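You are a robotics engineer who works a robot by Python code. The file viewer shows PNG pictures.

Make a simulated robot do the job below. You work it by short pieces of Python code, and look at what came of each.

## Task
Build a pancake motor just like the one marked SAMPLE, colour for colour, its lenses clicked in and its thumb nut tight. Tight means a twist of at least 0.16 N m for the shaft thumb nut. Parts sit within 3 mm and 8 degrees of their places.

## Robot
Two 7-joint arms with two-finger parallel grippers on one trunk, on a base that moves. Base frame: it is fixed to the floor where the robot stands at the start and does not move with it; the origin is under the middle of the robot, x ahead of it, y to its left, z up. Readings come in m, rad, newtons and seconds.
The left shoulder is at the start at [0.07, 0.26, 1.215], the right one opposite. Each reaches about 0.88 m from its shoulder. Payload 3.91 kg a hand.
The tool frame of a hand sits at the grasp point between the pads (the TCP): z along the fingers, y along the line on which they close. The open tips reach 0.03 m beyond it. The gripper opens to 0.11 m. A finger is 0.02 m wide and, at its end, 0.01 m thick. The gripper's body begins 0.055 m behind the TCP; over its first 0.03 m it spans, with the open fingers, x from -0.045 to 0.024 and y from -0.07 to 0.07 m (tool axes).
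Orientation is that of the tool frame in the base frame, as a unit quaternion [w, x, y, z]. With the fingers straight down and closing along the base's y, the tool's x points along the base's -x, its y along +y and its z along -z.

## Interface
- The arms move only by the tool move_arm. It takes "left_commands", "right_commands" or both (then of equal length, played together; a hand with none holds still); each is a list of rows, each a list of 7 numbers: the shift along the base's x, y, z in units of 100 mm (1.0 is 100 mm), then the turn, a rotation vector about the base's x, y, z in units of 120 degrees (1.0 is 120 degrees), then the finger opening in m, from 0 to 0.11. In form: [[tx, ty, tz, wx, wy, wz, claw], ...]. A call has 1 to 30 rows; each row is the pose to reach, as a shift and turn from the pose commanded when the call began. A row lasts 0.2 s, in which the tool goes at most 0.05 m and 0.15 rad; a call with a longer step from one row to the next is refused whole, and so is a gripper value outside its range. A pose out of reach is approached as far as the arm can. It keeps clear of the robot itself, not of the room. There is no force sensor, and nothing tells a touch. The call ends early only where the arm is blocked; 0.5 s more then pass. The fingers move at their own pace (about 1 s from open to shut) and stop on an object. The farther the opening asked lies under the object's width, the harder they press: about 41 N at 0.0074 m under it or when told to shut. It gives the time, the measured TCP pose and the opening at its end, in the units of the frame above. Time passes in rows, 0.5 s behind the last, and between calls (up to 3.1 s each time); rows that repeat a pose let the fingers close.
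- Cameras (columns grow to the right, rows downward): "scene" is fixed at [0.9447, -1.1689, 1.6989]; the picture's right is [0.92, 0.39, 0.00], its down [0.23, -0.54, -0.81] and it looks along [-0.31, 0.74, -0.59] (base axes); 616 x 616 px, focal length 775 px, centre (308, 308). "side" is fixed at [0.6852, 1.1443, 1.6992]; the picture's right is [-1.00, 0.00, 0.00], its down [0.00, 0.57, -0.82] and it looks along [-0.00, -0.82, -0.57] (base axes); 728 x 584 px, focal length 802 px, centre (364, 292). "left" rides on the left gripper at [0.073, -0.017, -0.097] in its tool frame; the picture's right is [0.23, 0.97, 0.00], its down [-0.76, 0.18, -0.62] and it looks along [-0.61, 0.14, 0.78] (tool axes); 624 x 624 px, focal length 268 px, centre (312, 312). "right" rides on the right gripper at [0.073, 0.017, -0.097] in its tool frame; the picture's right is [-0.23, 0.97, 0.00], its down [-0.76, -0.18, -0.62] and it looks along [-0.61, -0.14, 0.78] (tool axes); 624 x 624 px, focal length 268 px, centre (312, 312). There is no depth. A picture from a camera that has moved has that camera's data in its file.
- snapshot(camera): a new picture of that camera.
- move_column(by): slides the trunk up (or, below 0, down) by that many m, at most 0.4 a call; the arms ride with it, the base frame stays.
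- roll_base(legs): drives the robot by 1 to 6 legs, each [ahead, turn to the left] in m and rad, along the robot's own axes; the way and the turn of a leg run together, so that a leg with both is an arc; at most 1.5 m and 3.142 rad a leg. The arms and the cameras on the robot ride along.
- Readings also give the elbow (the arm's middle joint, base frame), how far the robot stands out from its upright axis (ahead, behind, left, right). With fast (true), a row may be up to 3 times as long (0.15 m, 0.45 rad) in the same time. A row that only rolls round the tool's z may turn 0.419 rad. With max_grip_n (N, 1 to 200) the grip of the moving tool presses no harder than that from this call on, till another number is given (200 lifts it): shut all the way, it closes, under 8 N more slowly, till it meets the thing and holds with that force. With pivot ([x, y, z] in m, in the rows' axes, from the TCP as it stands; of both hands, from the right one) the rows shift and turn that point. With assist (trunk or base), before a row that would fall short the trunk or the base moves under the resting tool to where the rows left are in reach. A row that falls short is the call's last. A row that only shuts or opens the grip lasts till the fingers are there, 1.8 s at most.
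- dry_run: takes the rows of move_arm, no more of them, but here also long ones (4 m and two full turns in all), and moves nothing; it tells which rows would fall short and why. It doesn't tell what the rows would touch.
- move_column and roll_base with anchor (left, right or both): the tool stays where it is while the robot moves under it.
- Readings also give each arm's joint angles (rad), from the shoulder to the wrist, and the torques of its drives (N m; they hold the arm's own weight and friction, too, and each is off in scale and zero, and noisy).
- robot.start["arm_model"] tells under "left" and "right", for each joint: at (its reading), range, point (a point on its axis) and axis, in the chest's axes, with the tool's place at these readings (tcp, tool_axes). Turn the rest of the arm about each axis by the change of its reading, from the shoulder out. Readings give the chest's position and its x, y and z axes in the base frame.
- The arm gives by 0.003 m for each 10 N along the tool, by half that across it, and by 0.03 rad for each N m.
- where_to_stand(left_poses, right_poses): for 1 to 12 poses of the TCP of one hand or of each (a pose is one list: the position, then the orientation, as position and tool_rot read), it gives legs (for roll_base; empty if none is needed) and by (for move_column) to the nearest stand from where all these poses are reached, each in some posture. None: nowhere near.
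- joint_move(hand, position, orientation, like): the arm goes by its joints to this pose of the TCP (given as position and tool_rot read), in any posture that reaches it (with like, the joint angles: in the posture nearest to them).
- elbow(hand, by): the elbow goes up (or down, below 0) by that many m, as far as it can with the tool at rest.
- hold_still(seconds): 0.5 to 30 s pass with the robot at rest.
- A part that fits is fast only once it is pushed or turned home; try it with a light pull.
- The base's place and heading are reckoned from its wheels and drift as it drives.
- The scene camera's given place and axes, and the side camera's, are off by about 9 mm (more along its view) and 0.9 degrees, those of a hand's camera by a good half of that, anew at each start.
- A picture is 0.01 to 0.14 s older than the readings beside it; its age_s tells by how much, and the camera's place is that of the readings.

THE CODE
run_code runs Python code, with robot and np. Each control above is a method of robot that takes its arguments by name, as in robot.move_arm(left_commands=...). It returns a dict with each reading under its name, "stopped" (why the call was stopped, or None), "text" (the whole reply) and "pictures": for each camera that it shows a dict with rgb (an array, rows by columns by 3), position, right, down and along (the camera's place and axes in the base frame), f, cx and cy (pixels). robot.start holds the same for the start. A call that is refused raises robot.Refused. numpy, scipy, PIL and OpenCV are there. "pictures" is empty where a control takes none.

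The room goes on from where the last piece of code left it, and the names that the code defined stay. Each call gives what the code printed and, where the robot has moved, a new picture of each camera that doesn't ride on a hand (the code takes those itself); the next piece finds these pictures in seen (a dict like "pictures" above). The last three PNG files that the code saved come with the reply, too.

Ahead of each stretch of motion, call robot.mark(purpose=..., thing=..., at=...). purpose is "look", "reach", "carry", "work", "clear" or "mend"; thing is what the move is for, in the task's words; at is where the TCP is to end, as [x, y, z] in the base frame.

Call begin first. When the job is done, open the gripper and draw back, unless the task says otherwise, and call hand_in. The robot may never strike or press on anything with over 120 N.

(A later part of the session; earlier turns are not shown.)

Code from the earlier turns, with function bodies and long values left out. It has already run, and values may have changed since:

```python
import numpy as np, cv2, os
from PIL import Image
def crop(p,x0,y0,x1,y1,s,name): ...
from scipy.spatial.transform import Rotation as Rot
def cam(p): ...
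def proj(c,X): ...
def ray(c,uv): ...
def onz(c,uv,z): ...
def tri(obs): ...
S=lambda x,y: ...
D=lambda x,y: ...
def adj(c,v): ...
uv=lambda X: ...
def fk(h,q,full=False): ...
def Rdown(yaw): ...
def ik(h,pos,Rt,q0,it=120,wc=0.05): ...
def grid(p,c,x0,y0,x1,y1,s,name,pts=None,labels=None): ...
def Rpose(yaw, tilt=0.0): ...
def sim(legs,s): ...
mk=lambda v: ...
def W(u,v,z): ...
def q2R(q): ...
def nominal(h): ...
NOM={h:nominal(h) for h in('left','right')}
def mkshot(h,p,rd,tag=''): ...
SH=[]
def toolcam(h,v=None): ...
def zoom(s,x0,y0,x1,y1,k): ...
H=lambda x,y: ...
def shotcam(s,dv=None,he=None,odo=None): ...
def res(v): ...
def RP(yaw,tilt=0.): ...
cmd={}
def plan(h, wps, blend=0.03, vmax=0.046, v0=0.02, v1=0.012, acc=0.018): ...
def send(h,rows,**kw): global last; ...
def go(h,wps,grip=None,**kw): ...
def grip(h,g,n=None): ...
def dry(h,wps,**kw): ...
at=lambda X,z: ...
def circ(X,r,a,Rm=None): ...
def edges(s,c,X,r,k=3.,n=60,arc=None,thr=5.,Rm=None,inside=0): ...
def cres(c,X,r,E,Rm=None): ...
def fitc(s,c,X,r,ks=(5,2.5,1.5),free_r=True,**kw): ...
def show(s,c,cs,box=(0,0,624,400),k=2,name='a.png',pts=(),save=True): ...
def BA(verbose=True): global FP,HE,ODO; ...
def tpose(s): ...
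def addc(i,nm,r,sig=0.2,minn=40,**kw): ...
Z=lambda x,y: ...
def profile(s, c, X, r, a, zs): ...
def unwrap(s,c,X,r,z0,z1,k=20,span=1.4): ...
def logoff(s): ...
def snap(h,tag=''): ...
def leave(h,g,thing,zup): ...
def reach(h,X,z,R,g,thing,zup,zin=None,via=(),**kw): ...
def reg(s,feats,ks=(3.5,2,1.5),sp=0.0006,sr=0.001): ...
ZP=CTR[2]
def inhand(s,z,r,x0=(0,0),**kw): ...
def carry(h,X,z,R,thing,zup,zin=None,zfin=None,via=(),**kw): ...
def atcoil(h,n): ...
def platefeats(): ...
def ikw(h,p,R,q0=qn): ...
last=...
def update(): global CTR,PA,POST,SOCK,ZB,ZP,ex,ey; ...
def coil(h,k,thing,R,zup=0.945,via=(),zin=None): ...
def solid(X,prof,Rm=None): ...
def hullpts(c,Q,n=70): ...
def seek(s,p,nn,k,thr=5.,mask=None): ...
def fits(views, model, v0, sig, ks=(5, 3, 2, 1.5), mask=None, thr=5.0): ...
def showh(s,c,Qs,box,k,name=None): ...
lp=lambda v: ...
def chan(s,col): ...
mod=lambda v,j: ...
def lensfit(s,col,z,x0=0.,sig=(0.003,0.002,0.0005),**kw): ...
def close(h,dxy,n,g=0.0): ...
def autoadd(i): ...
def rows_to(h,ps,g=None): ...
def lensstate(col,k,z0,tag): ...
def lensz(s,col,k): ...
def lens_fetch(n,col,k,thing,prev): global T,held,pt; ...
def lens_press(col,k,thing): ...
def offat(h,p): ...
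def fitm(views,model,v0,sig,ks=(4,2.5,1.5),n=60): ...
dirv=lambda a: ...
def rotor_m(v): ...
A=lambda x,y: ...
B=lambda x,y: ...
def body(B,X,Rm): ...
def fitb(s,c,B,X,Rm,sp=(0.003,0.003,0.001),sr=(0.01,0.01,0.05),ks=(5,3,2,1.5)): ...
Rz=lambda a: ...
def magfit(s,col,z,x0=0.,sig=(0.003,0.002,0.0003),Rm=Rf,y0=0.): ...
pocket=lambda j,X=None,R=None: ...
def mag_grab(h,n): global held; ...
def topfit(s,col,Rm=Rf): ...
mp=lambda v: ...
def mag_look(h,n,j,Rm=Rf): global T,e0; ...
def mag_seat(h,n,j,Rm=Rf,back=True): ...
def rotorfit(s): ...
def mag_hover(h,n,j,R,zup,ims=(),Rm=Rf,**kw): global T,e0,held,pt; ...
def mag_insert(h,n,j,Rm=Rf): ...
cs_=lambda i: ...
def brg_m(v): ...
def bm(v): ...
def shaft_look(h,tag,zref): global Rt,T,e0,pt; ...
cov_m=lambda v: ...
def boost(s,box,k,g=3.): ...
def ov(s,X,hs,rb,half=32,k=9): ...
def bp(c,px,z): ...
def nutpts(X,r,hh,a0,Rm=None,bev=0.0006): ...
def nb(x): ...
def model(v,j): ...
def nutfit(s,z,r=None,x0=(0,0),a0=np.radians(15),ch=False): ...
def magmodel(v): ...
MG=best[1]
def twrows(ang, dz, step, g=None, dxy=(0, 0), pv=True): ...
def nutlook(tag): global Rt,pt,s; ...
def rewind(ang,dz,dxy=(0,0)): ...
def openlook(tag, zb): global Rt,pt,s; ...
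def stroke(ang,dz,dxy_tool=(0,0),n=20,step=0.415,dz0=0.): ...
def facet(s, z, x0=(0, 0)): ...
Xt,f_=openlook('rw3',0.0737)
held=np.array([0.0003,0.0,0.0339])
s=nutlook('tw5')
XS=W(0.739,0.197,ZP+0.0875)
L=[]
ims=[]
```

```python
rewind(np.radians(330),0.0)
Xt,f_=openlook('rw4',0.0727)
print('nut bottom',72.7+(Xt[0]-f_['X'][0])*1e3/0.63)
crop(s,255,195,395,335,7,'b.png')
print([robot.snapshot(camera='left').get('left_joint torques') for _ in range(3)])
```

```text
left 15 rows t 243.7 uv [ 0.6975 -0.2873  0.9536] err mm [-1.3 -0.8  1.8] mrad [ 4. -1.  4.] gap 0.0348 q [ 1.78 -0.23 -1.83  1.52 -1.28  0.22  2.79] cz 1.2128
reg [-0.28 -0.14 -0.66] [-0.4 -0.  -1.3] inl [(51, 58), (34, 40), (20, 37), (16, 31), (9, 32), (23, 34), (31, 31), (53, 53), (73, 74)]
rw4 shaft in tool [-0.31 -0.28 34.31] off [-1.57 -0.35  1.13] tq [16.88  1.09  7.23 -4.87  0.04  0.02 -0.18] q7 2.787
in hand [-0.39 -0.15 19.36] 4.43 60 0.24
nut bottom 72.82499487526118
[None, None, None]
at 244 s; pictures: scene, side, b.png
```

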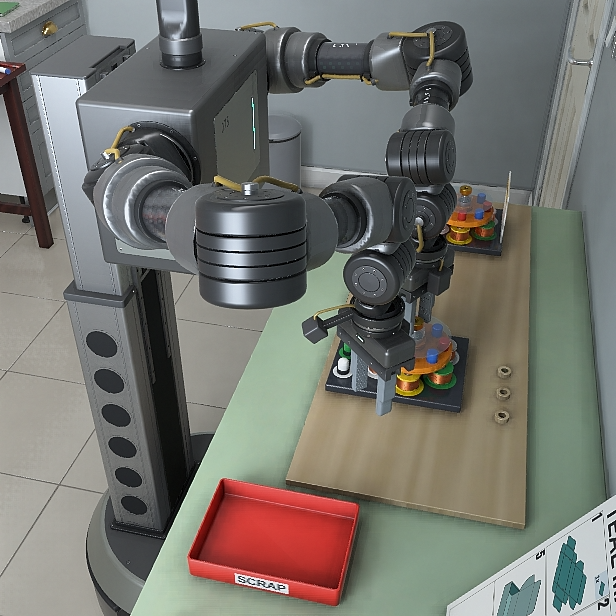

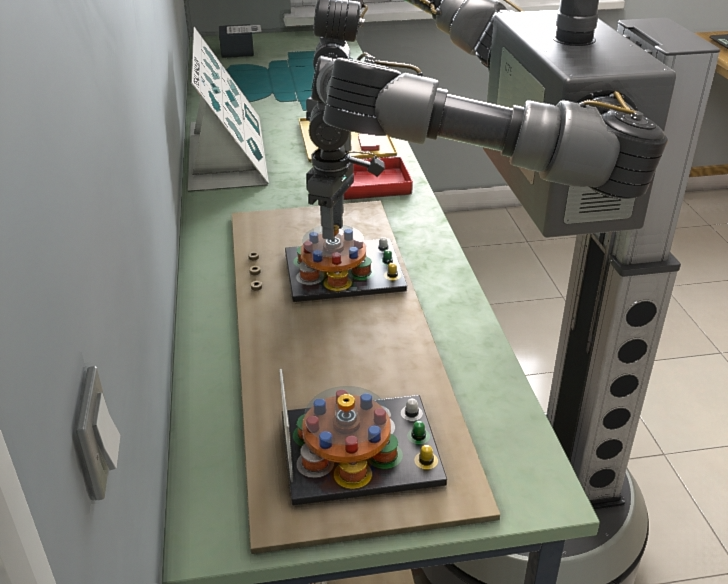

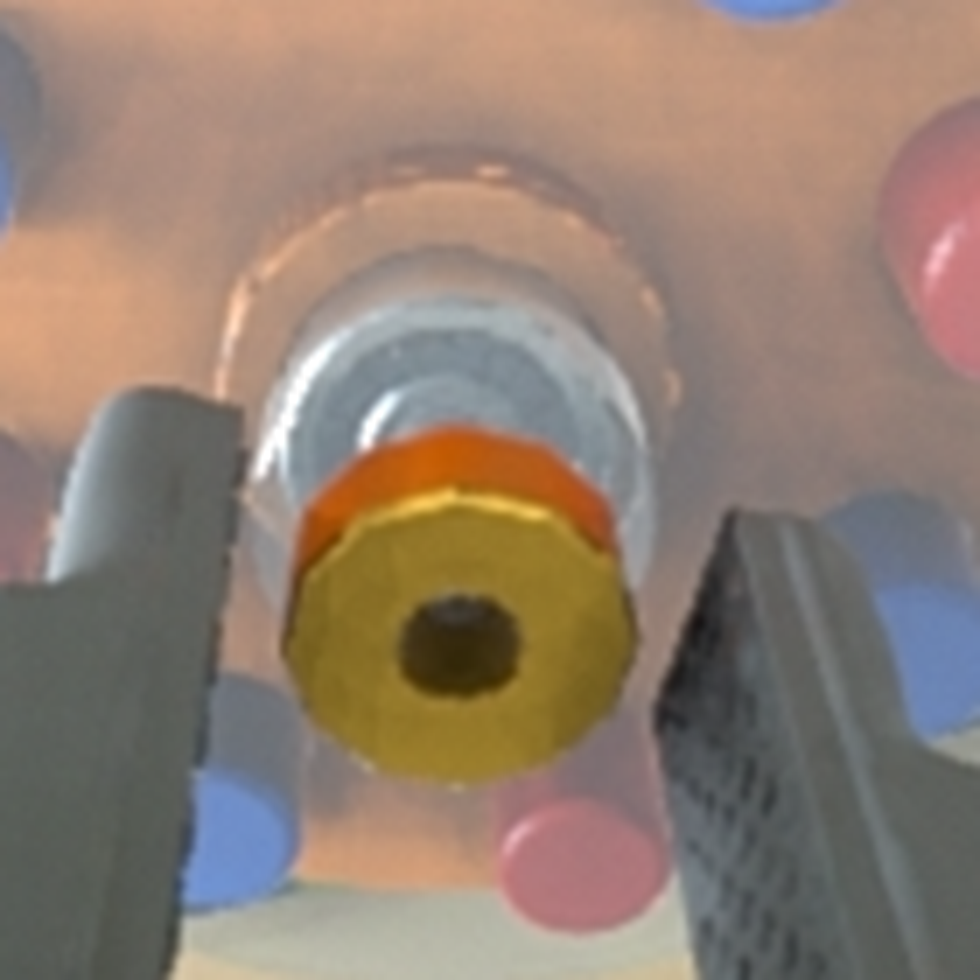

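```python
held=np.array([-0.0002,0.0,0.0342])
def tq7(): return last['left_joint torques'][6]
ch=np.radians(330)/4; done=0
for k in range(4):
    if k==0: stroke(ch,-0.0003,(0,0),n=18)
    else: send('left',twrows(ch,-0.0003,0.415))
    done+=ch; s=nutlook('tw6_%d'%k)
    if abs(tq7()+0.15)>0.11 or last['left_finger_gap']>0.0252: break
print(np.degrees(done)); crop(s,255,195,395,335,7,'b.png'); Image.fromarray(s['rgb']).save('a.png')
```

```text
left 5 rows t 246.0 uv [ 0.6978 -0.2873  0.9533] err mm [-1.3 -1.4  0.2] mrad [-0. -0. -4.] gap 0.0248 q [ 1.9  -0.27 -2.02  1.56 -1.04  0.33  1.43] cz 1.2147
reg [-0.86  0.39  0.3 ] [ 0.  -0.4 -0.7] inl [(22, 25), (1, 10), (18, 53), (12, 32), (29, 36), (42, 52), (66, 74), (69, 75), (70, 78)]
tw6_0 nut bottom above plate 72.53 xy [-0.18 -0.22] off [-1.75 -0.77  1.15] q7 1.431 tq [17.69  2.77  5.43 -6.81 -0.13 -0.33 -0.16] lag -3.9
left 4 rows t 247.2 uv [ 0.6979 -0.2875  0.953 ] err mm [-0.7 -0.6  1.2] mrad [ 2. -0.  0.] gap 0.0249 q [ 1.96 -0.3  -2.1   1.57 -0.92  0.37  0.04] cz 1.216
reg [-1.04 -0.22 -0.23] [-0.1  0.2 -1.8] inl [(11, 29), (12, 31), (27, 41), (40, 53), (41, 53), (20, 32), (47, 67), (10, 22)]
tw6_1 nut bottom above plate 72.22 xy [ 0.95 -0.04] off [-0.66 -0.62  1.14] q7 0.044 tq [16.04  2.84  5.29 -5.84 -0.45  0.48 -0.15] lag 0.2
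left 4 rows t 248.4 uv [ 0.6977 -0.2876  0.9527] err mm [-2.5 -0.2  1.5] mrad [ 4.  1. -3.] gap 0.0249 q [ 1.95 -0.29 -2.09  1.57 -0.94  0.37 -1.41] cz 1.2159
reg [-0.14  0.13 -0.42] [-0.3  0.1  0.8] inl [(14, 39), (23, 27), (45, 50), (31, 37), (16, 36), (16, 38), (71, 78), (67, 75), (65, 65)]
tw6_2 nut bottom above plate 72.02 xy [ 0.04 -0.18] off [-1.48 -0.85  1.24] q7 -1.407 tq [17.35  4.23  3.73 -7.47 -0.79 -0.23 -0.22] lag -4.4
left 4 rows t 249.6 uv [ 0.6975 -0.2874  0.9524] err mm [-2.3  0.1 -0.1] mrad [-2.  0.  5.] gap 0.0248 q [ 2.   -0.31 -2.15  1.59 -0.85  0.39 -2.79] cz 1.2126
reg [0.68 0.02 0.4 ] [-0.  -0.3 -0.8] inl [(38, 48), (48, 52), (31, 37), (11, 28), (15, 39), (13, 30), (62, 66), (48, 48), (32, 32)]
tw6_3 nut bottom above plate 70.92 xy [0.35 0.07] off [-1.21 -0.43  0.44] q7 -2.794 tq [16.81  3.43  4.94 -7.51  0.13 -0.02 -0.28] lag 4.6
330.0
at 250 s; pictures: scene, side, b.png, a.png
```

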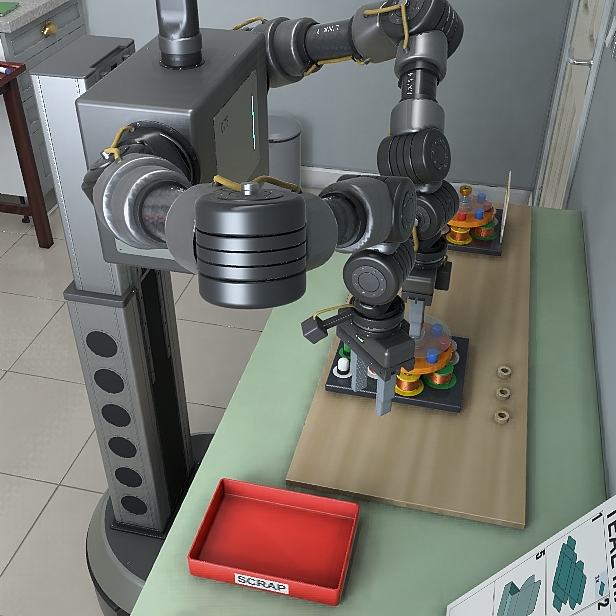

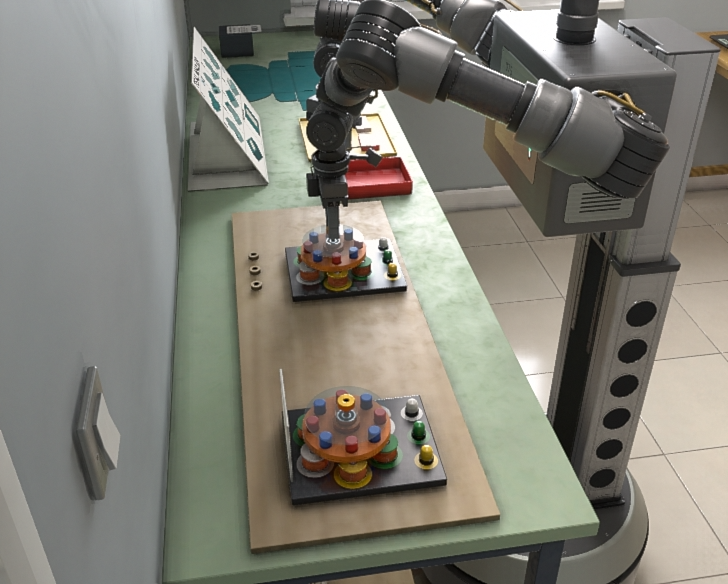

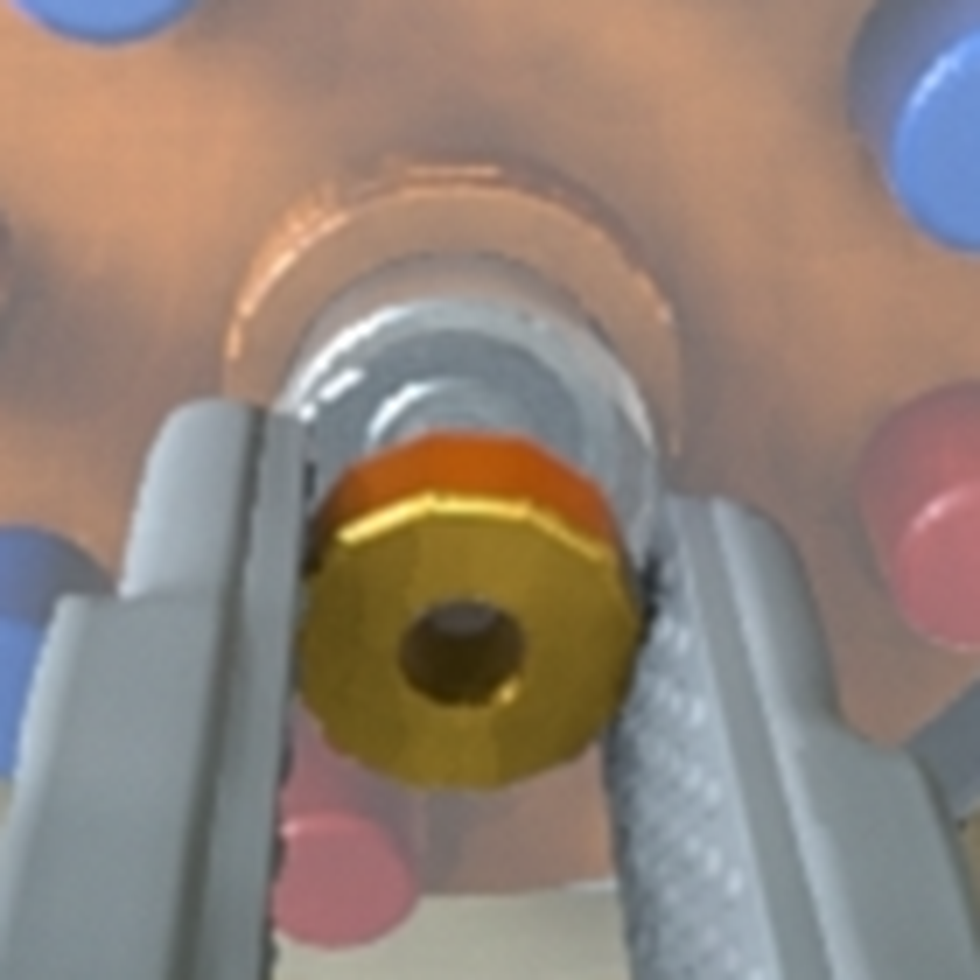

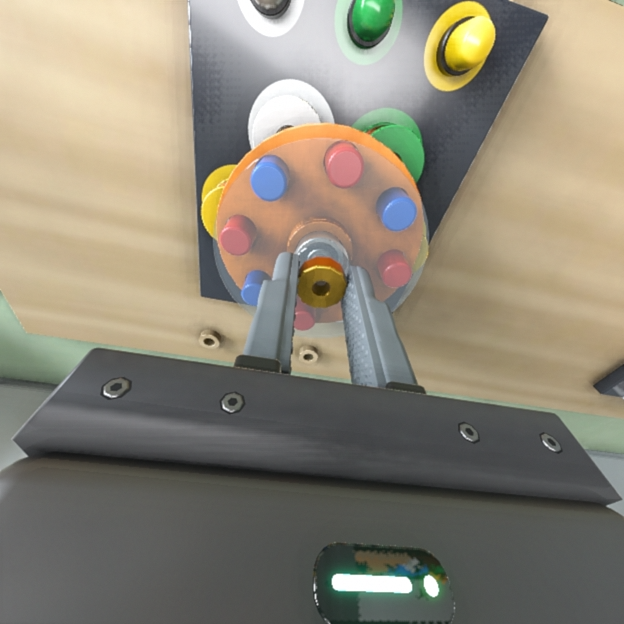

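```python
def topview(s,z,X,k=28,R_=0.017):
    # the plane z of the tool frame, seen square on; up = tool +x, right = tool +y
    n=int(2*R_*1e3*k/2); g=np.linspace(R_,-R_,n); xx,yy=np.meshgrid(g+X[0],-g+X[1],indexing='ij')
    Q=proj(toolcam(s['h']),np.stack([xx.ravel(),yy.ravel(),np.full(n*n,z)],1)).reshape(n,n,2)
    im=cv2.remap(s['rgb'],(Q[...,0]-.5).astype(np.float32),(Q[...,1]-.5).astype(np.float32),cv2.INTER_CUBIC)
    for a in np.arange(15,360,30):
        d=np.array([np.sin(np.radians(a)),-np.cos(np.radians(a))]); p0=n/2+d*n/2*0.0135/R_; p1=n/2+d*n/2*0.0165/R_
        cv2.line(im,tuple(np.round(p0).astype(int)),tuple(np.round(p1).astype(int)),(255,0,255),1,cv2.LINE_AA)
    cv2.putText(im,s['tag'],(5,20),0,0.7,(255,255,255),2); return im
def tv(x,z=0.0188):
    f=fitc(x,toolcam('left'),[0,0,z+0.0003],0.0045); return topview(x,z+0.0003,f['X'])
xs=[x for x in SH if x['tag'] in ('tw5','rw4','tw6_0','tw6_1','tw6_2','tw6_3')]
ims=[tv(x) for x in xs]
Image.fromarray(np.vstack([np.hstack(ims[:3]),np.hstack(ims[3:])])).save('a.png')
```

```text
at 250 s; pictures: a.png
```

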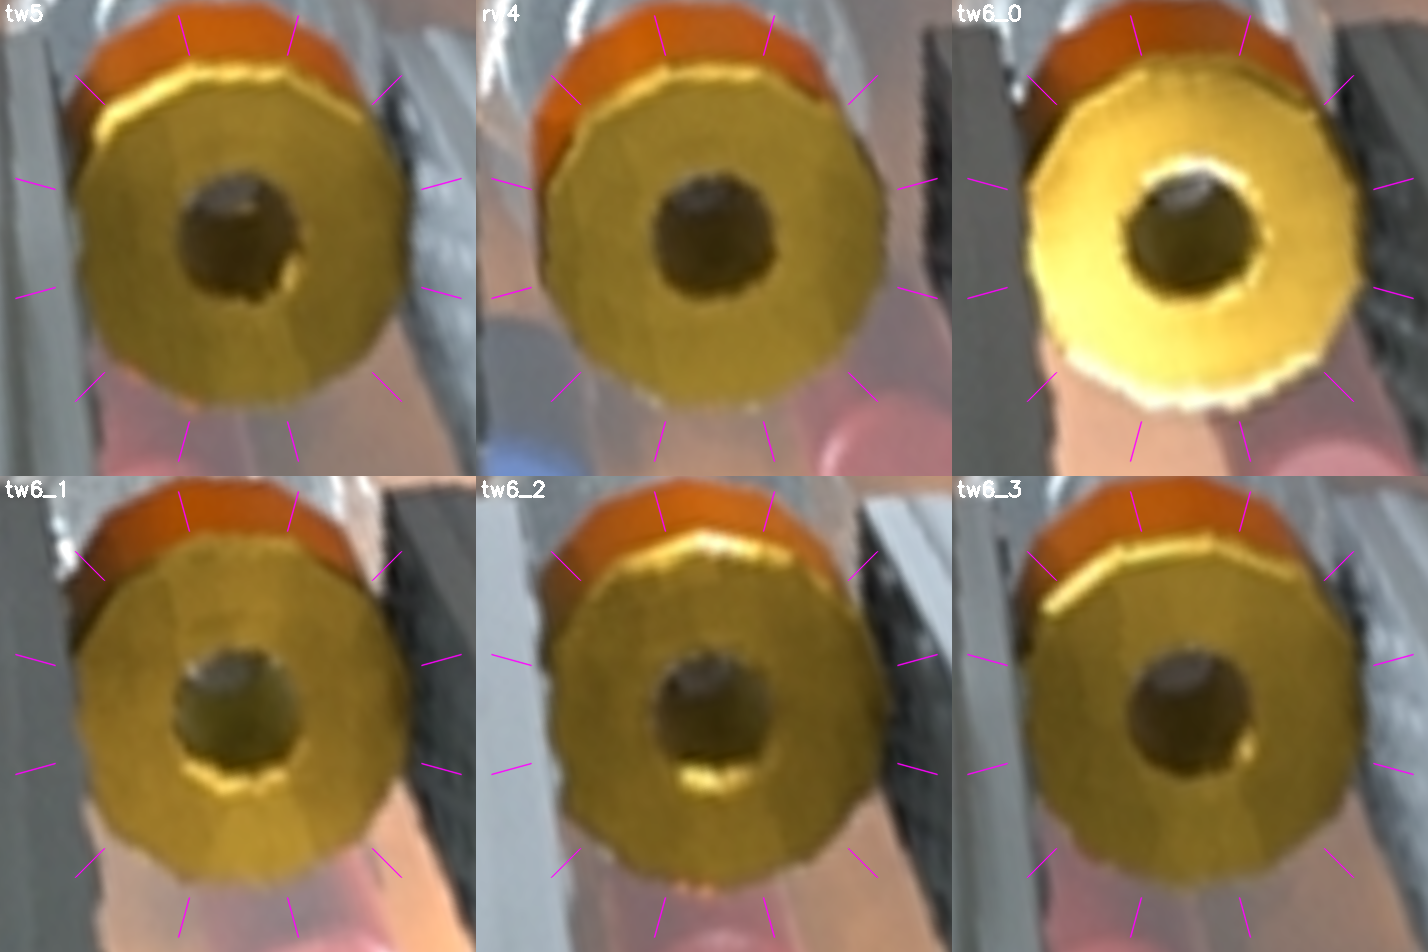

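```python
rewind(np.radians(128),0.0005)
Xt,f_=openlook('rw5',0.0721); s0=s
print('nut bottom',72.1+(Xt[0]-f_['X'][0])*1e3/0.63)
held=np.array([np.clip(Xt[0],-0.0005,0.0005),0.0,Xt[2]])
stroke(np.radians(20),0.0,(Xt[0]-held[0],Xt[1]),n=35,step=0.18)
s=nutlook('tight1')
Image.fromarray(np.hstack([tv(s0,held[2]-0.0153),tv(s,held[2]-0.0153)])).save('a.png')
```

```text
left 7 rows t 252.0 uv [ 0.6978 -0.2876  0.9529] err mm [-0.9 -0.4  1.2] mrad [-3.  2. -2.] gap 0.0351 q [ 1.8  -0.24 -1.87  1.52 -1.22  0.24 -0.73] cz 1.2164
reg [-0.76  0.2   0.28] [-0.3  0.1 -1.6] inl [(17, 44), (14, 31), (32, 44), (46, 49), (29, 47), (9, 22), (45, 74), (38, 52), (68, 73)]
rw5 shaft in tool [-0.99  0.26 33.77] off [-0.83 -0.92  0.69] tq [17.17  0.24  7.1  -5.73 -0.16  0.07 -0.13] q7 -0.731
in hand [-1.3   0.31 18.82] 4.53 50 0.2
nut bottom 72.58194050061282
left 3 rows t 253.4 uv [ 0.6977 -0.2877  0.9529] err mm [-2.9  0.3  1. ] mrad [-0.  0.  1.] gap 0.025 q [ 1.84 -0.25 -1.93  1.54 -1.15  0.28 -1.04] cz 1.2145
reg [ 0.04 -0.74 -0.32] [-0.3  0.3  2.7] inl [(12, 34), (22, 38), (38, 44), (43, 50), (24, 36), (13, 33), (32, 41), (62, 80), (66, 68)]
tight1 nut bottom above plate 72.29 xy [-0.08 -0.01] off [-1.47 -0.81  0.88] q7 -1.04 tq [17.98  1.25  7.02 -5.76  0.15 -0.07 -0.3 ] lag 1.3
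at 253 s; pictures: scene, side, a.png
```

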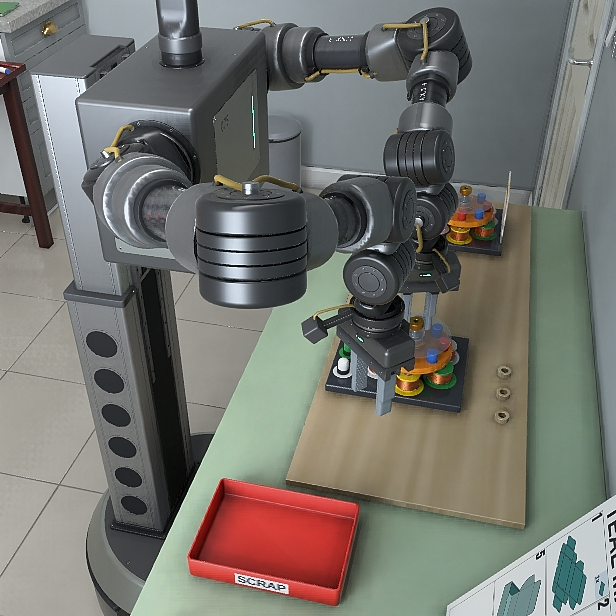

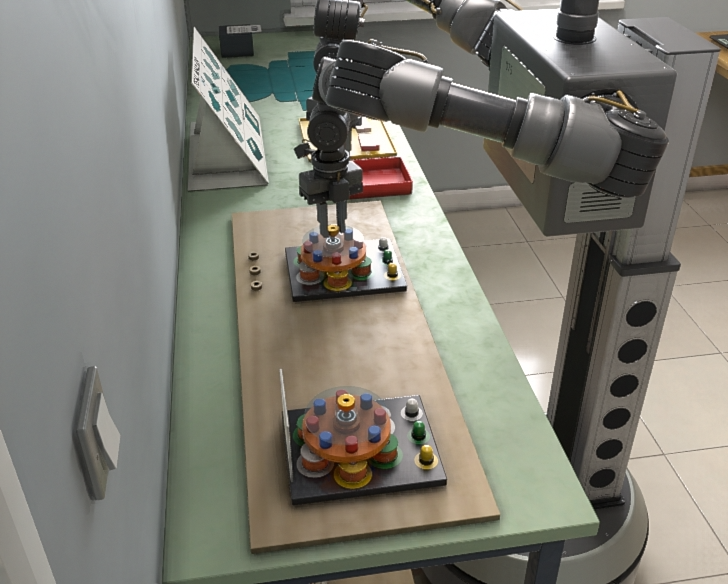

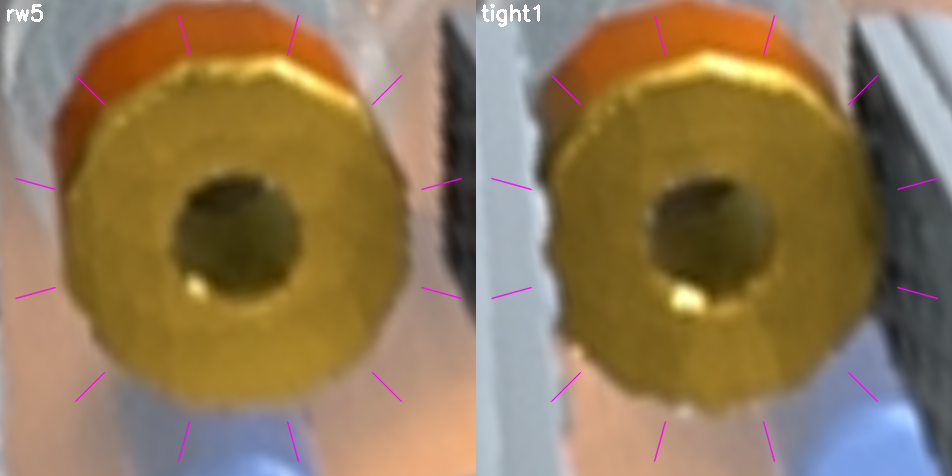

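```python
for k in range(2):
    r=robot.hold_still(seconds=0.5); last=r
    dw=Rot.from_matrix(q2R(r['left_tool_rot'])@cmd['left']['R'].T).as_rotvec()
    print(r['t'],r['left_joint torques'],r['left_joint angles'][6],r['left_finger_gap'],np.round(dw*1e3,1))
print(r['text'])
```

```text
253.9 [18.21, 1.98, 7.74, -6.61, 0.04, -0.06, -0.18] -1.042 0.0249 [-0.   0.   1.1]
254.4 [18.12, 1.62, 7.75, -6.66, 0.13, -0.19, -0.16] -1.042 0.0249 [-0.   0.   1.1]
t: 254.4
left_position: [0.7304, -0.1784, 0.9539]
left_tool_rot: [0.0, 0.85, -0.527, 0.0]
left_finger_gap: 0.0249
left_joint angles: [1.843, -0.248, -1.934, 1.536, -1.148, 0.279, -1.042]
left_joint torques: [18.12, 1.62, 7.75, -6.66, 0.13, -0.19, -0.16]
left_elbow: [0.6687, 0.0377, 1.302]
right_position: [0.7323, -0.4135, 0.9959]
right_tool_rot: [0.001, -0.454, 0.891, 0.002]
right_finger_gap: 0.0461
right_joint angles: [2.046, 0.843, -2.072, 2.286, -1.265, 0.147, 2.173]
right_joint torques: [16.22, -4.6, 6.05, -0.01, 0.05, 0.16, 0.0]
right_elbow: [0.6706, -0.6361, 1.3275]
trunk travel left (down, up): [-0.725, 0.215]
robot x, y, heading: [0.2749, -0.167, 0.153]
stands out: [0.51, 0.284, 0.329, 0.602]
chest position: [0.2769, -0.1664, 1.2146]
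chest axes: [[0.9876, 0.157, -0.0002], [-0.157, 0.9876, 0.0002], [0.0002, -0.0001, 1.0]]
at 254 s; pictures: scene, side
```

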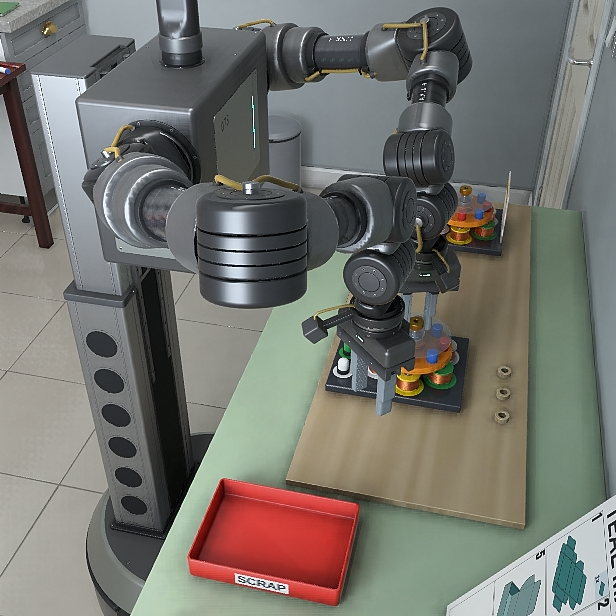

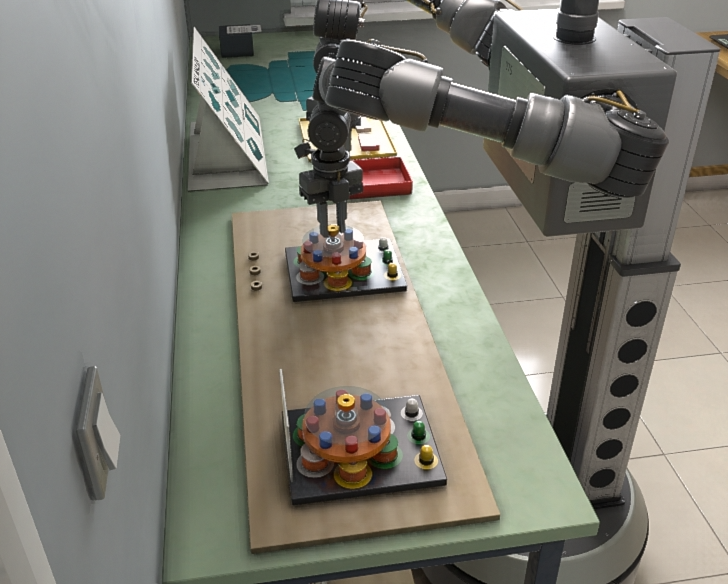

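```python
s0=snap('left','before')
send('left',twrows(np.radians(22),0.0,0.415))
print(last['left_joint torques'])
s=nutlook('tight2')
Image.fromarray(np.hstack([tv(s0,held[2]-0.0153),tv(s,held[2]-0.0153)])).save('a.png')
Image.fromarray(s['rgb']).save('b.png')
```

```text
left 1 rows t 255.1 uv [ 0.6975 -0.2877  0.9529] err mm [-2.9 -0.1  1.3] mrad [-1.  4.  8.] gap 0.0248 q [ 1.88 -0.26 -1.98  1.55 -1.09  0.31 -1.4 ] cz 1.2146
[18.26, 2.19, 6.84, -6.14, -0.18, -0.07, -0.41]
reg [ 0.7  -0.47 -0.93] [-0.2 -0.9 -1.4] inl [(10, 33), (23, 28), (44, 51), (32, 40), (14, 32), (12, 28), (72, 76), (69, 75), (65, 67)]
tight2 nut bottom above plate 72.40 xy [ 0.04 -0.36] off [-1.26 -1.12  0.99] q7 -1.396 tq [18.26  2.19  6.84 -6.14 -0.18 -0.07 -0.41] lag 7.2
at 255 s; pictures: scene, side, a.png, b.png
```

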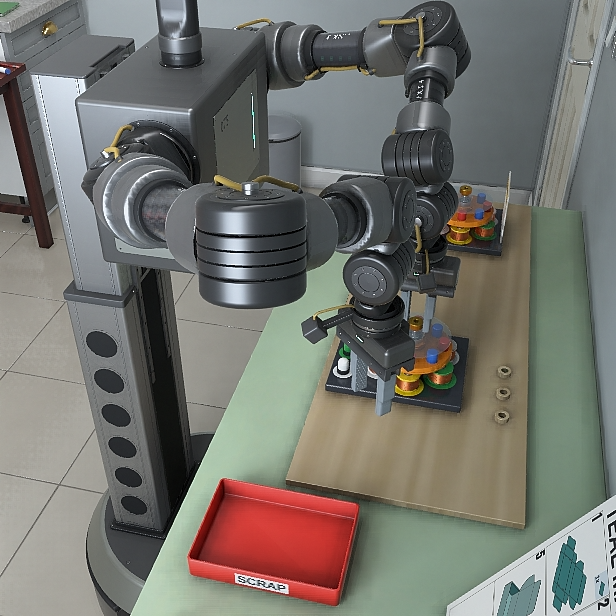

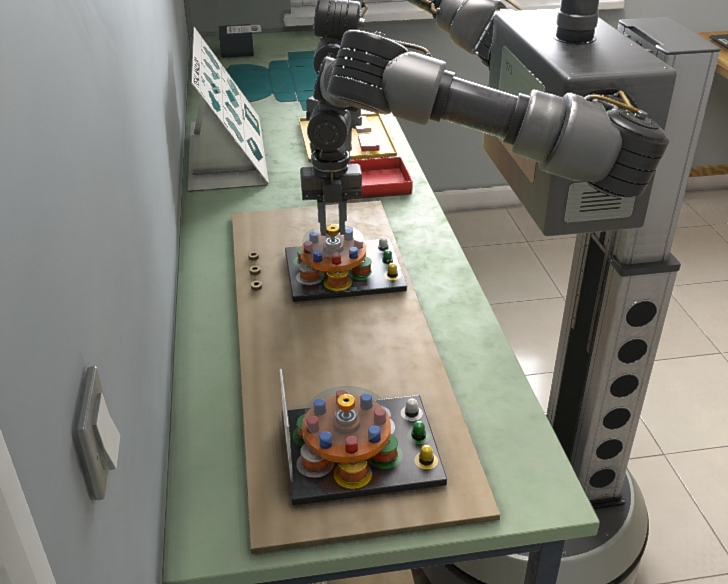

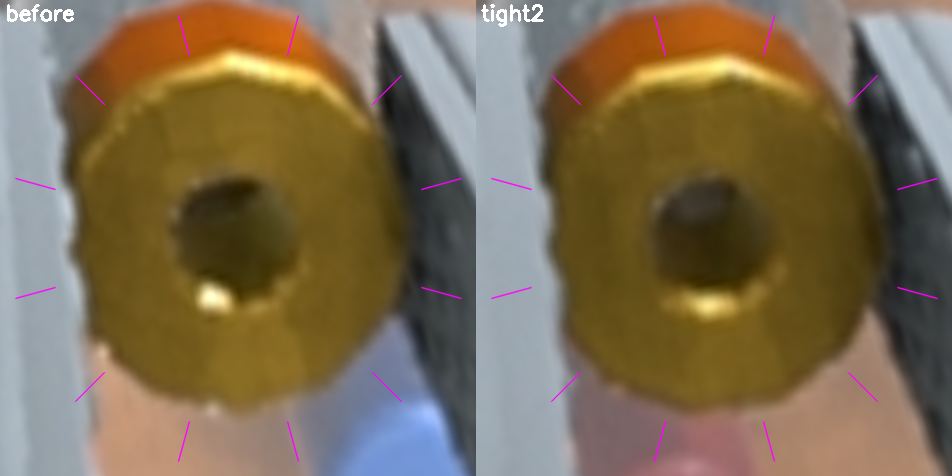

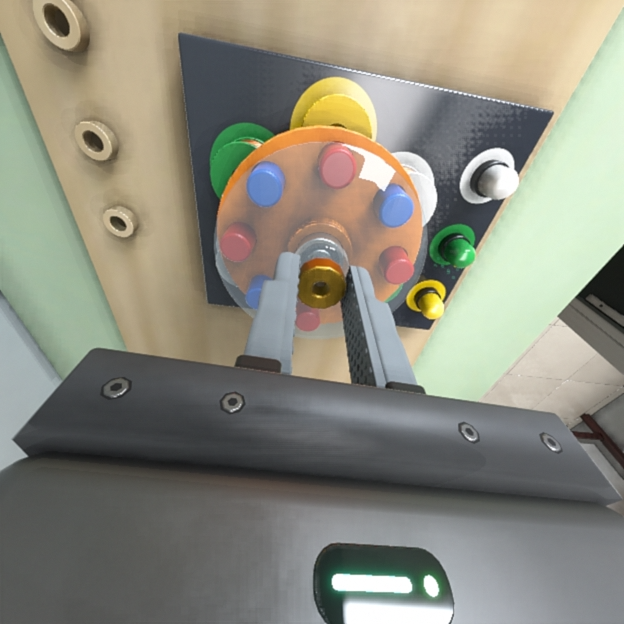

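```python
xs=[x for x in SH if x['tag'] in ('tw6_3','tight1','tight2')]
for x in xs:
    v,inl=fitm([(x,shotcam(x))],magmodel,MG,[0.0007,0.0007,0.001,0.0003,0.0003,0.05],ks=(5,3,2,1.5))
    print(x['tag'],np.round(uv(np.r_[v[:2],0])*1e3,2),round((v[2]-ZP)*1e3,2),round(np.degrees(v[5]),2),inl)
show(s,shotcam(s),magmodel(v),(190,110,450,350),4,'a.png')
im=Image.fromarray(seen['side']['rgb'])
A=im.crop((275,205,415,310)).resize((980,735),Image.LANCZOS); B=im.crop((275,375,455,510)).resize((980,735),Image.LANCZOS)
A.save('b.png'); B.save('c.png')
```

```text
tw6_3 [ 0.13 -0.28  0.  ] 57.28 -0.18 [(24, 54), (18, 49), (18, 59), (26, 50), (36, 60), (38, 60), (45, 59), (25, 40)]
tight1 [-0.02 -0.47  0.  ] 58.0 -0.45 [(35, 54), (41, 59), (3, 14), (32, 57), (30, 39), (47, 59), (22, 32), (48, 60)]
tight2 [-0.01 -0.5   0.  ] 57.64 -0.55 [(32, 53), (30, 32), (48, 59), (13, 37), (36, 58), (52, 57), (44, 57), (40, 59)]
at 255 s; pictures: a.png, b.png, c.png
```

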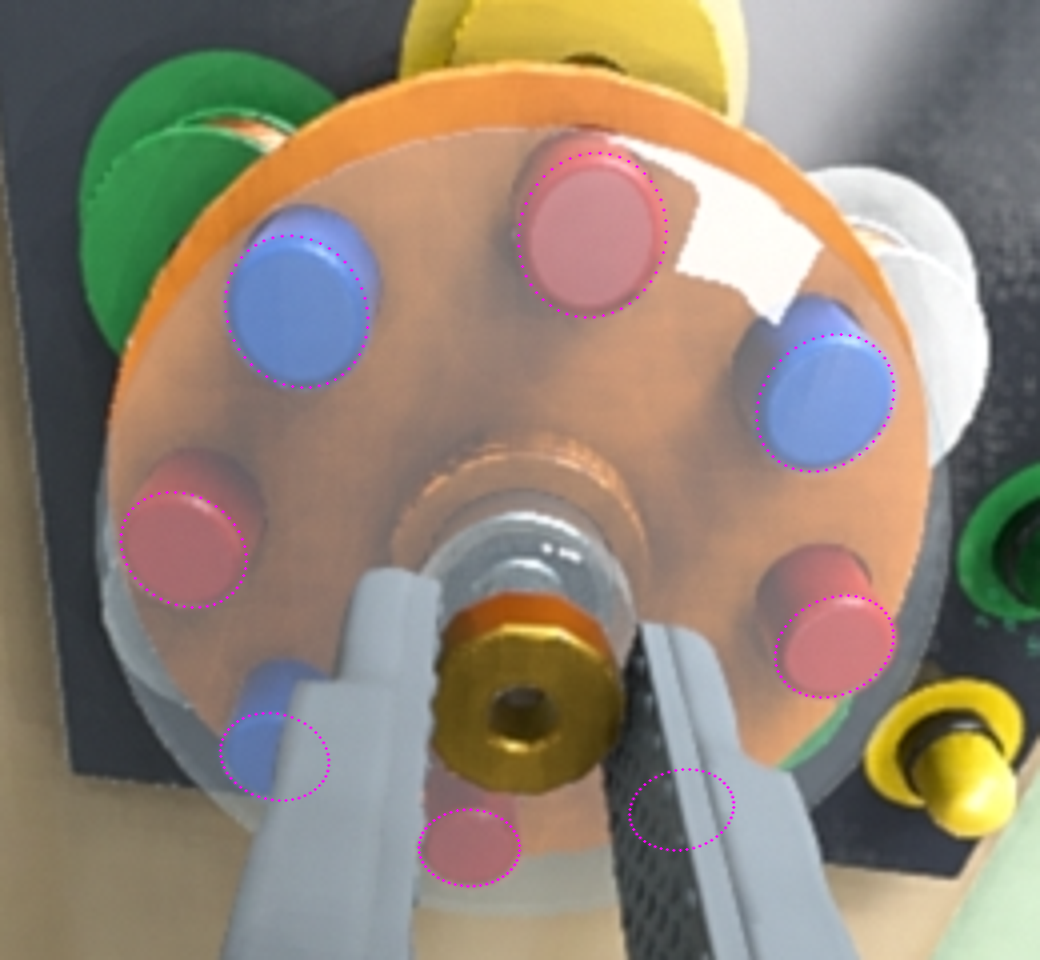

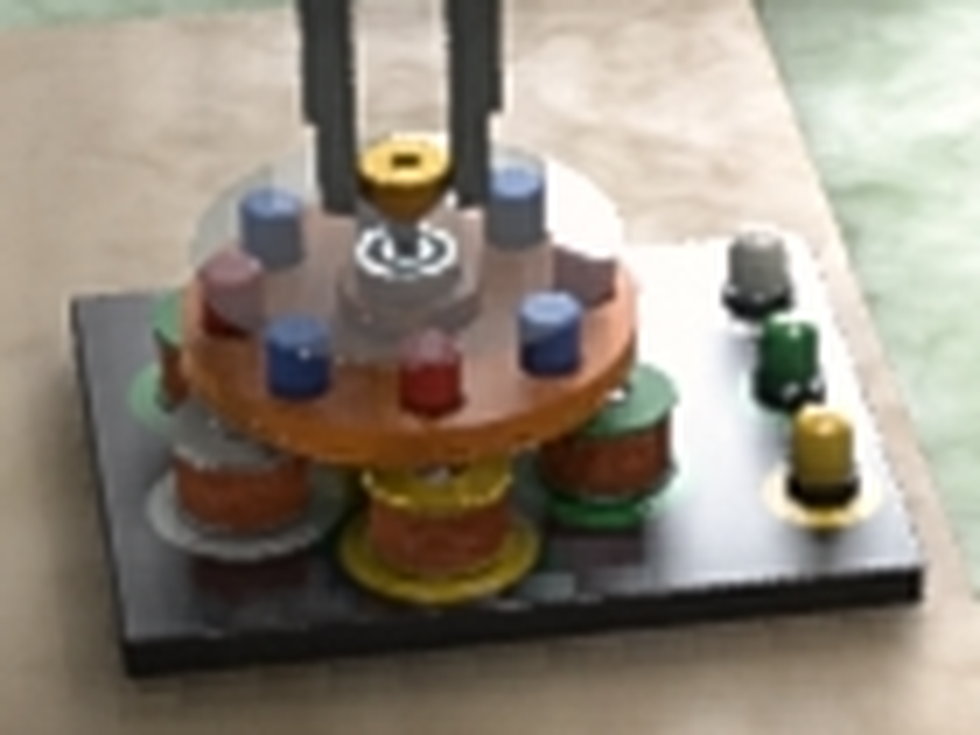

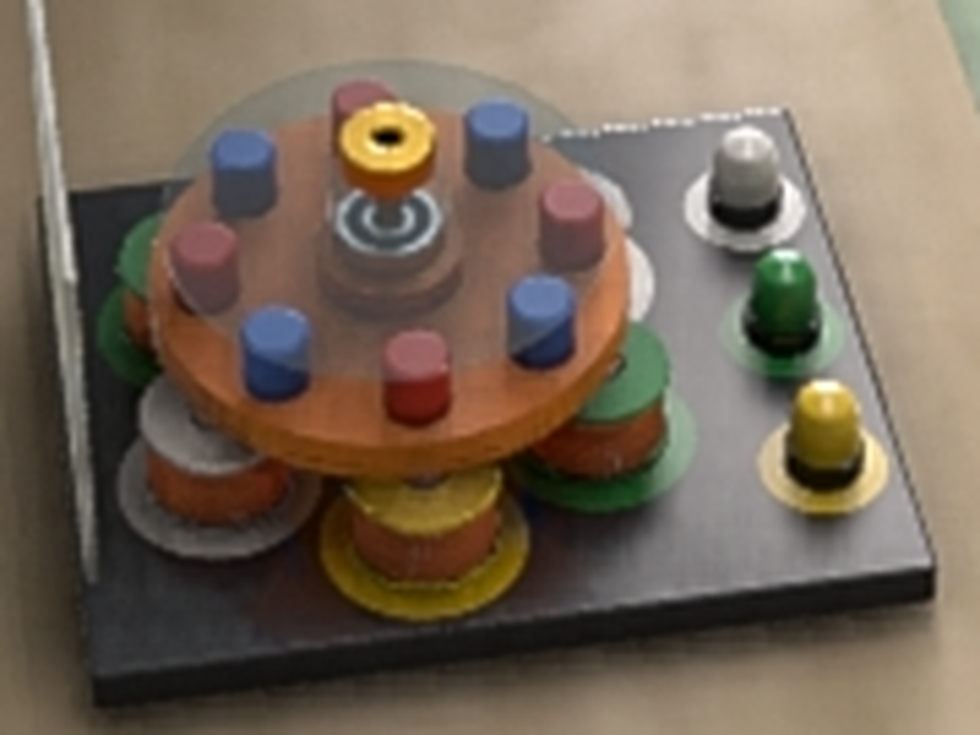

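```python
end=W(0.63,-0.08,1.06)
wps=[(at(cmd['left']['p'],1.02),None,None),(end,None,None)]
print(dry('left',wps)['text'])
robot.mark(purpose='clear',thing='thumb nut',at=end.tolist())
grip('left',0.05)
go('left',wps,blend=0.035)
sL=snap('left','end'); Image.fromarray(sL['rgb']).save('a.png')
sR=snap('right','end'); Image.fromarray(sR['rgb']).save('b.png')
```

```text
every row is in reach
every row is in reach
left 1 rows t 255.8 uv [ 0.6975 -0.2877  0.9529] err mm [-2.3  0.3  0.5] mrad [ 0.  3. -1.] gap 0.0498 q [ 1.88 -0.26 -1.98  1.55 -1.08  0.31 -1.4 ] cz 1.2146
left 8 rows t 257.8 uv [ 0.63 -0.08  1.06] err mm [-1.2 -2.1  0.1] mrad [-1.  2. -4.] gap 0.0498 q [ 2.12  0.32 -1.83  2.31 -1.17  0.33 -1.24] cz 1.2151
at 258 s; pictures: scene, side, a.png, b.png
```

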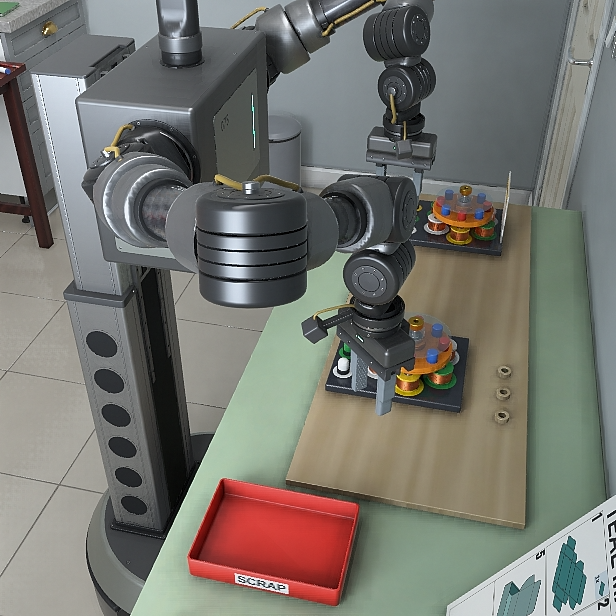

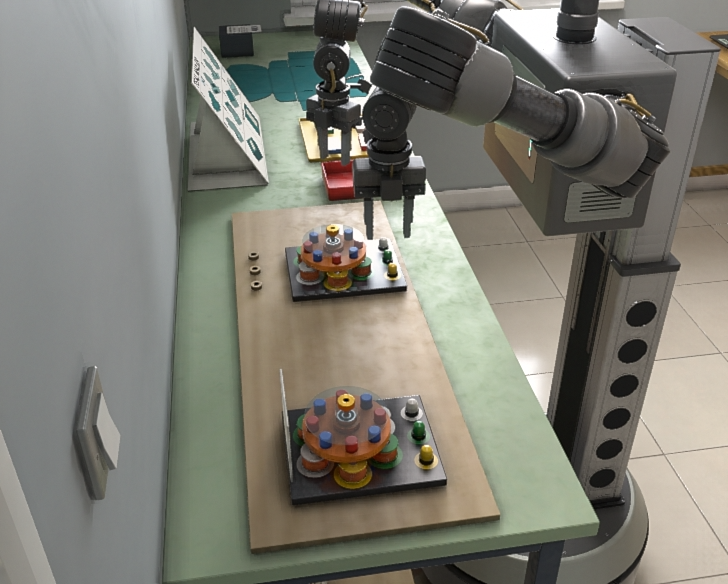

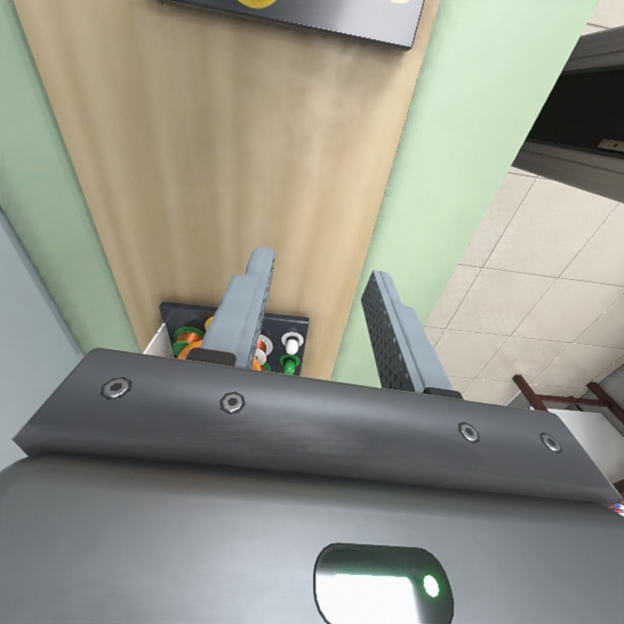

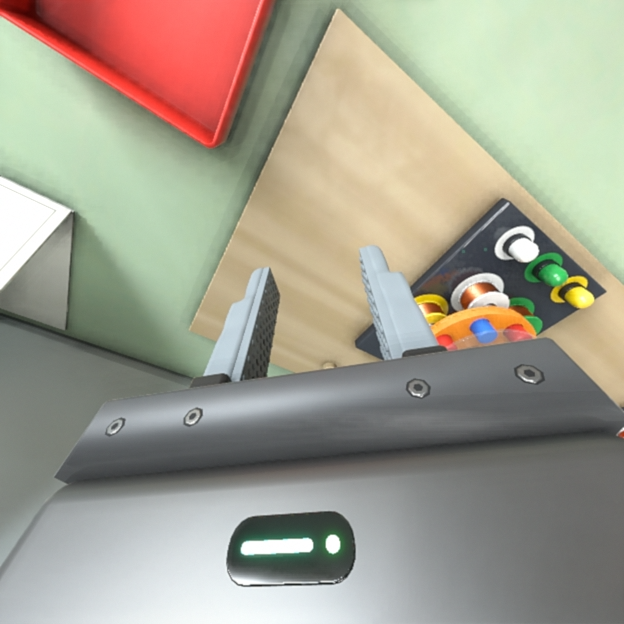

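```python
im=Image.fromarray(seen['side']['rgb'])
A=im.crop((275,205,415,310)).resize((700,525),Image.LANCZOS); B=im.crop((275,375,455,510)).resize((700,525),Image.LANCZOS)
Image.fromarray(np.hstack([np.array(A),np.array(B)])).save('a.png')
Image.fromarray(np.hstack([robot.start['pictures']['side']['rgb'],seen['side']['rgb']])).save('b.png')
Image.fromarray(np.hstack([robot.start['pictures']['scene']['rgb'],seen['scene']['rgb']])).save('c.png')
```

```text
at 258 s; pictures: a.png, b.png, c.png
```

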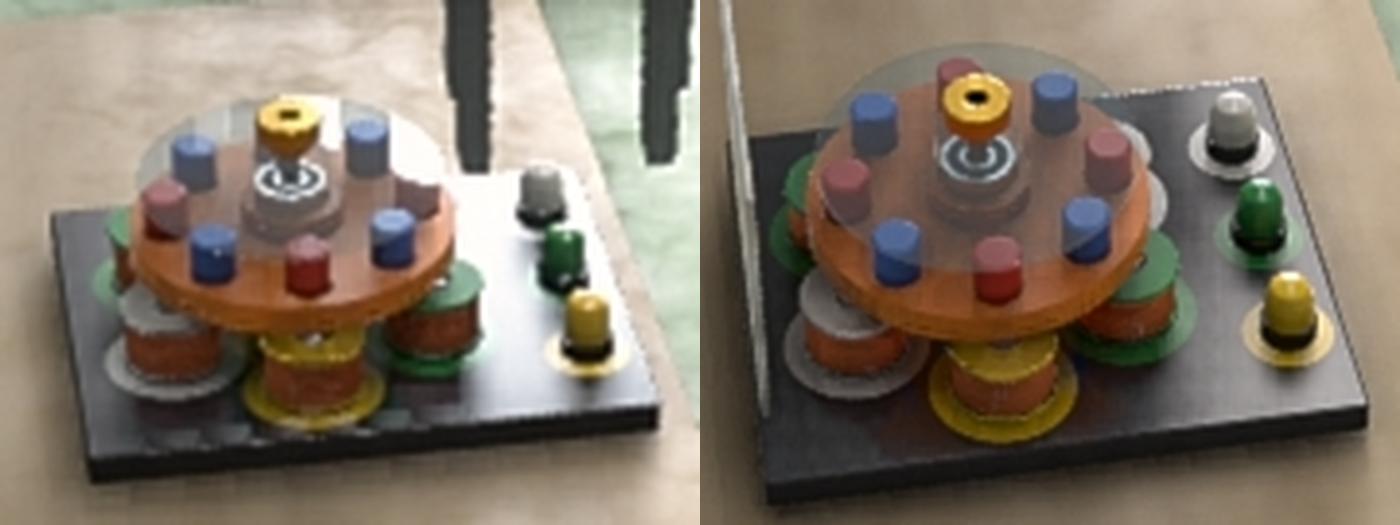

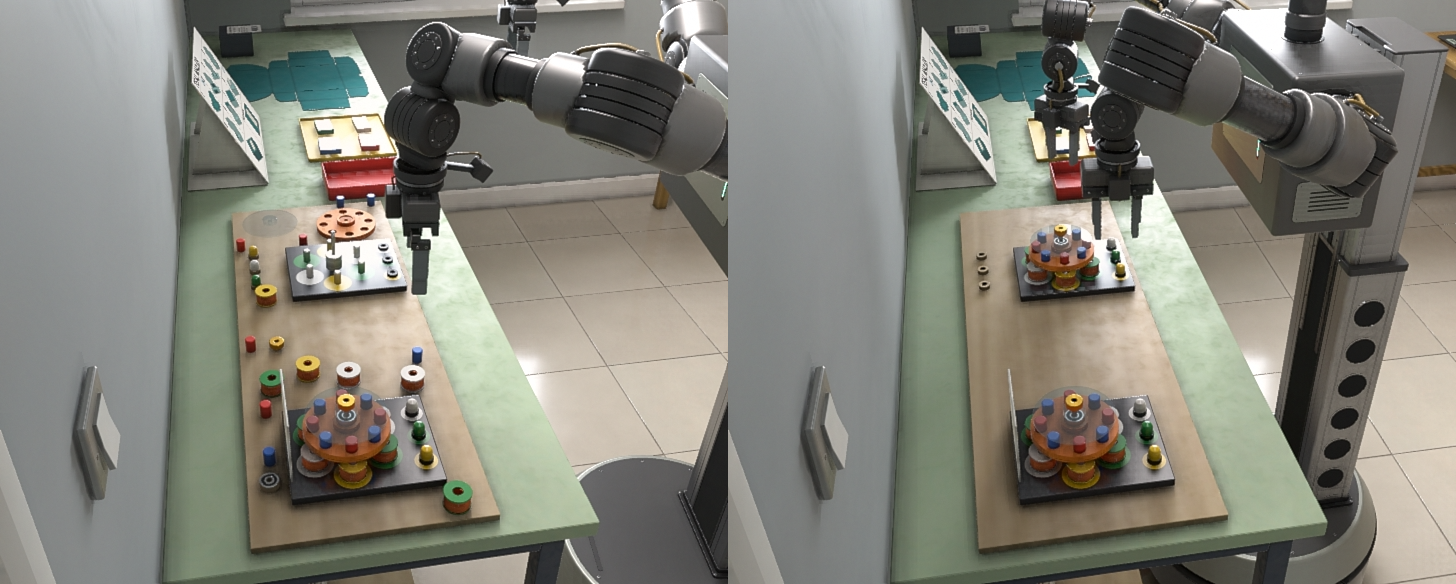

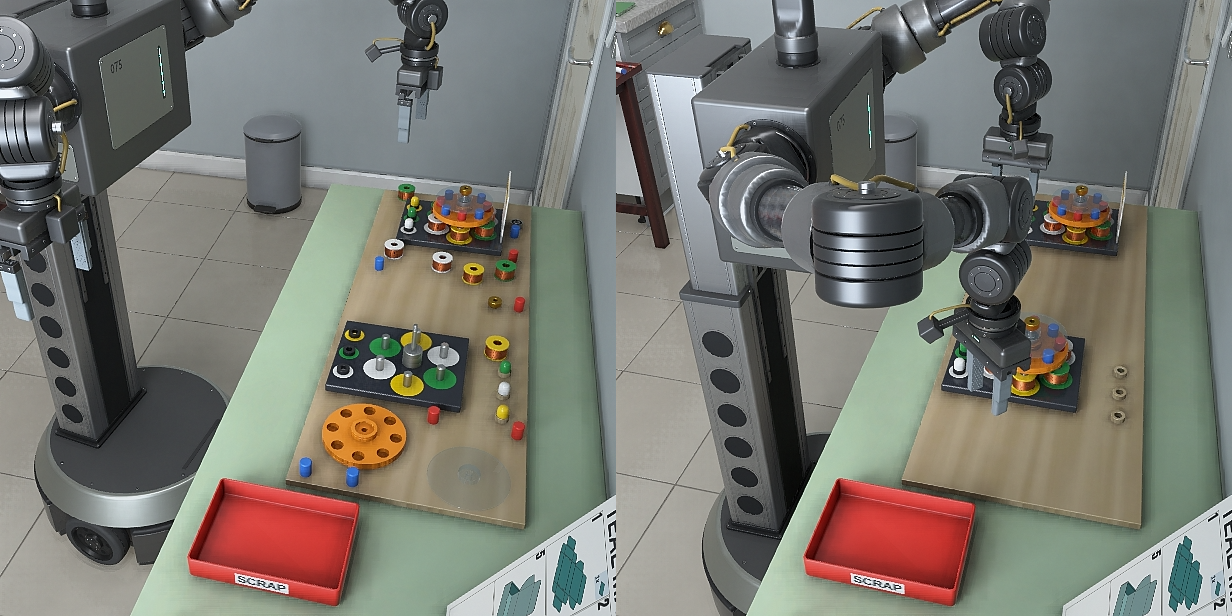

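Request:
hand_in()

```text
Handed in.
```

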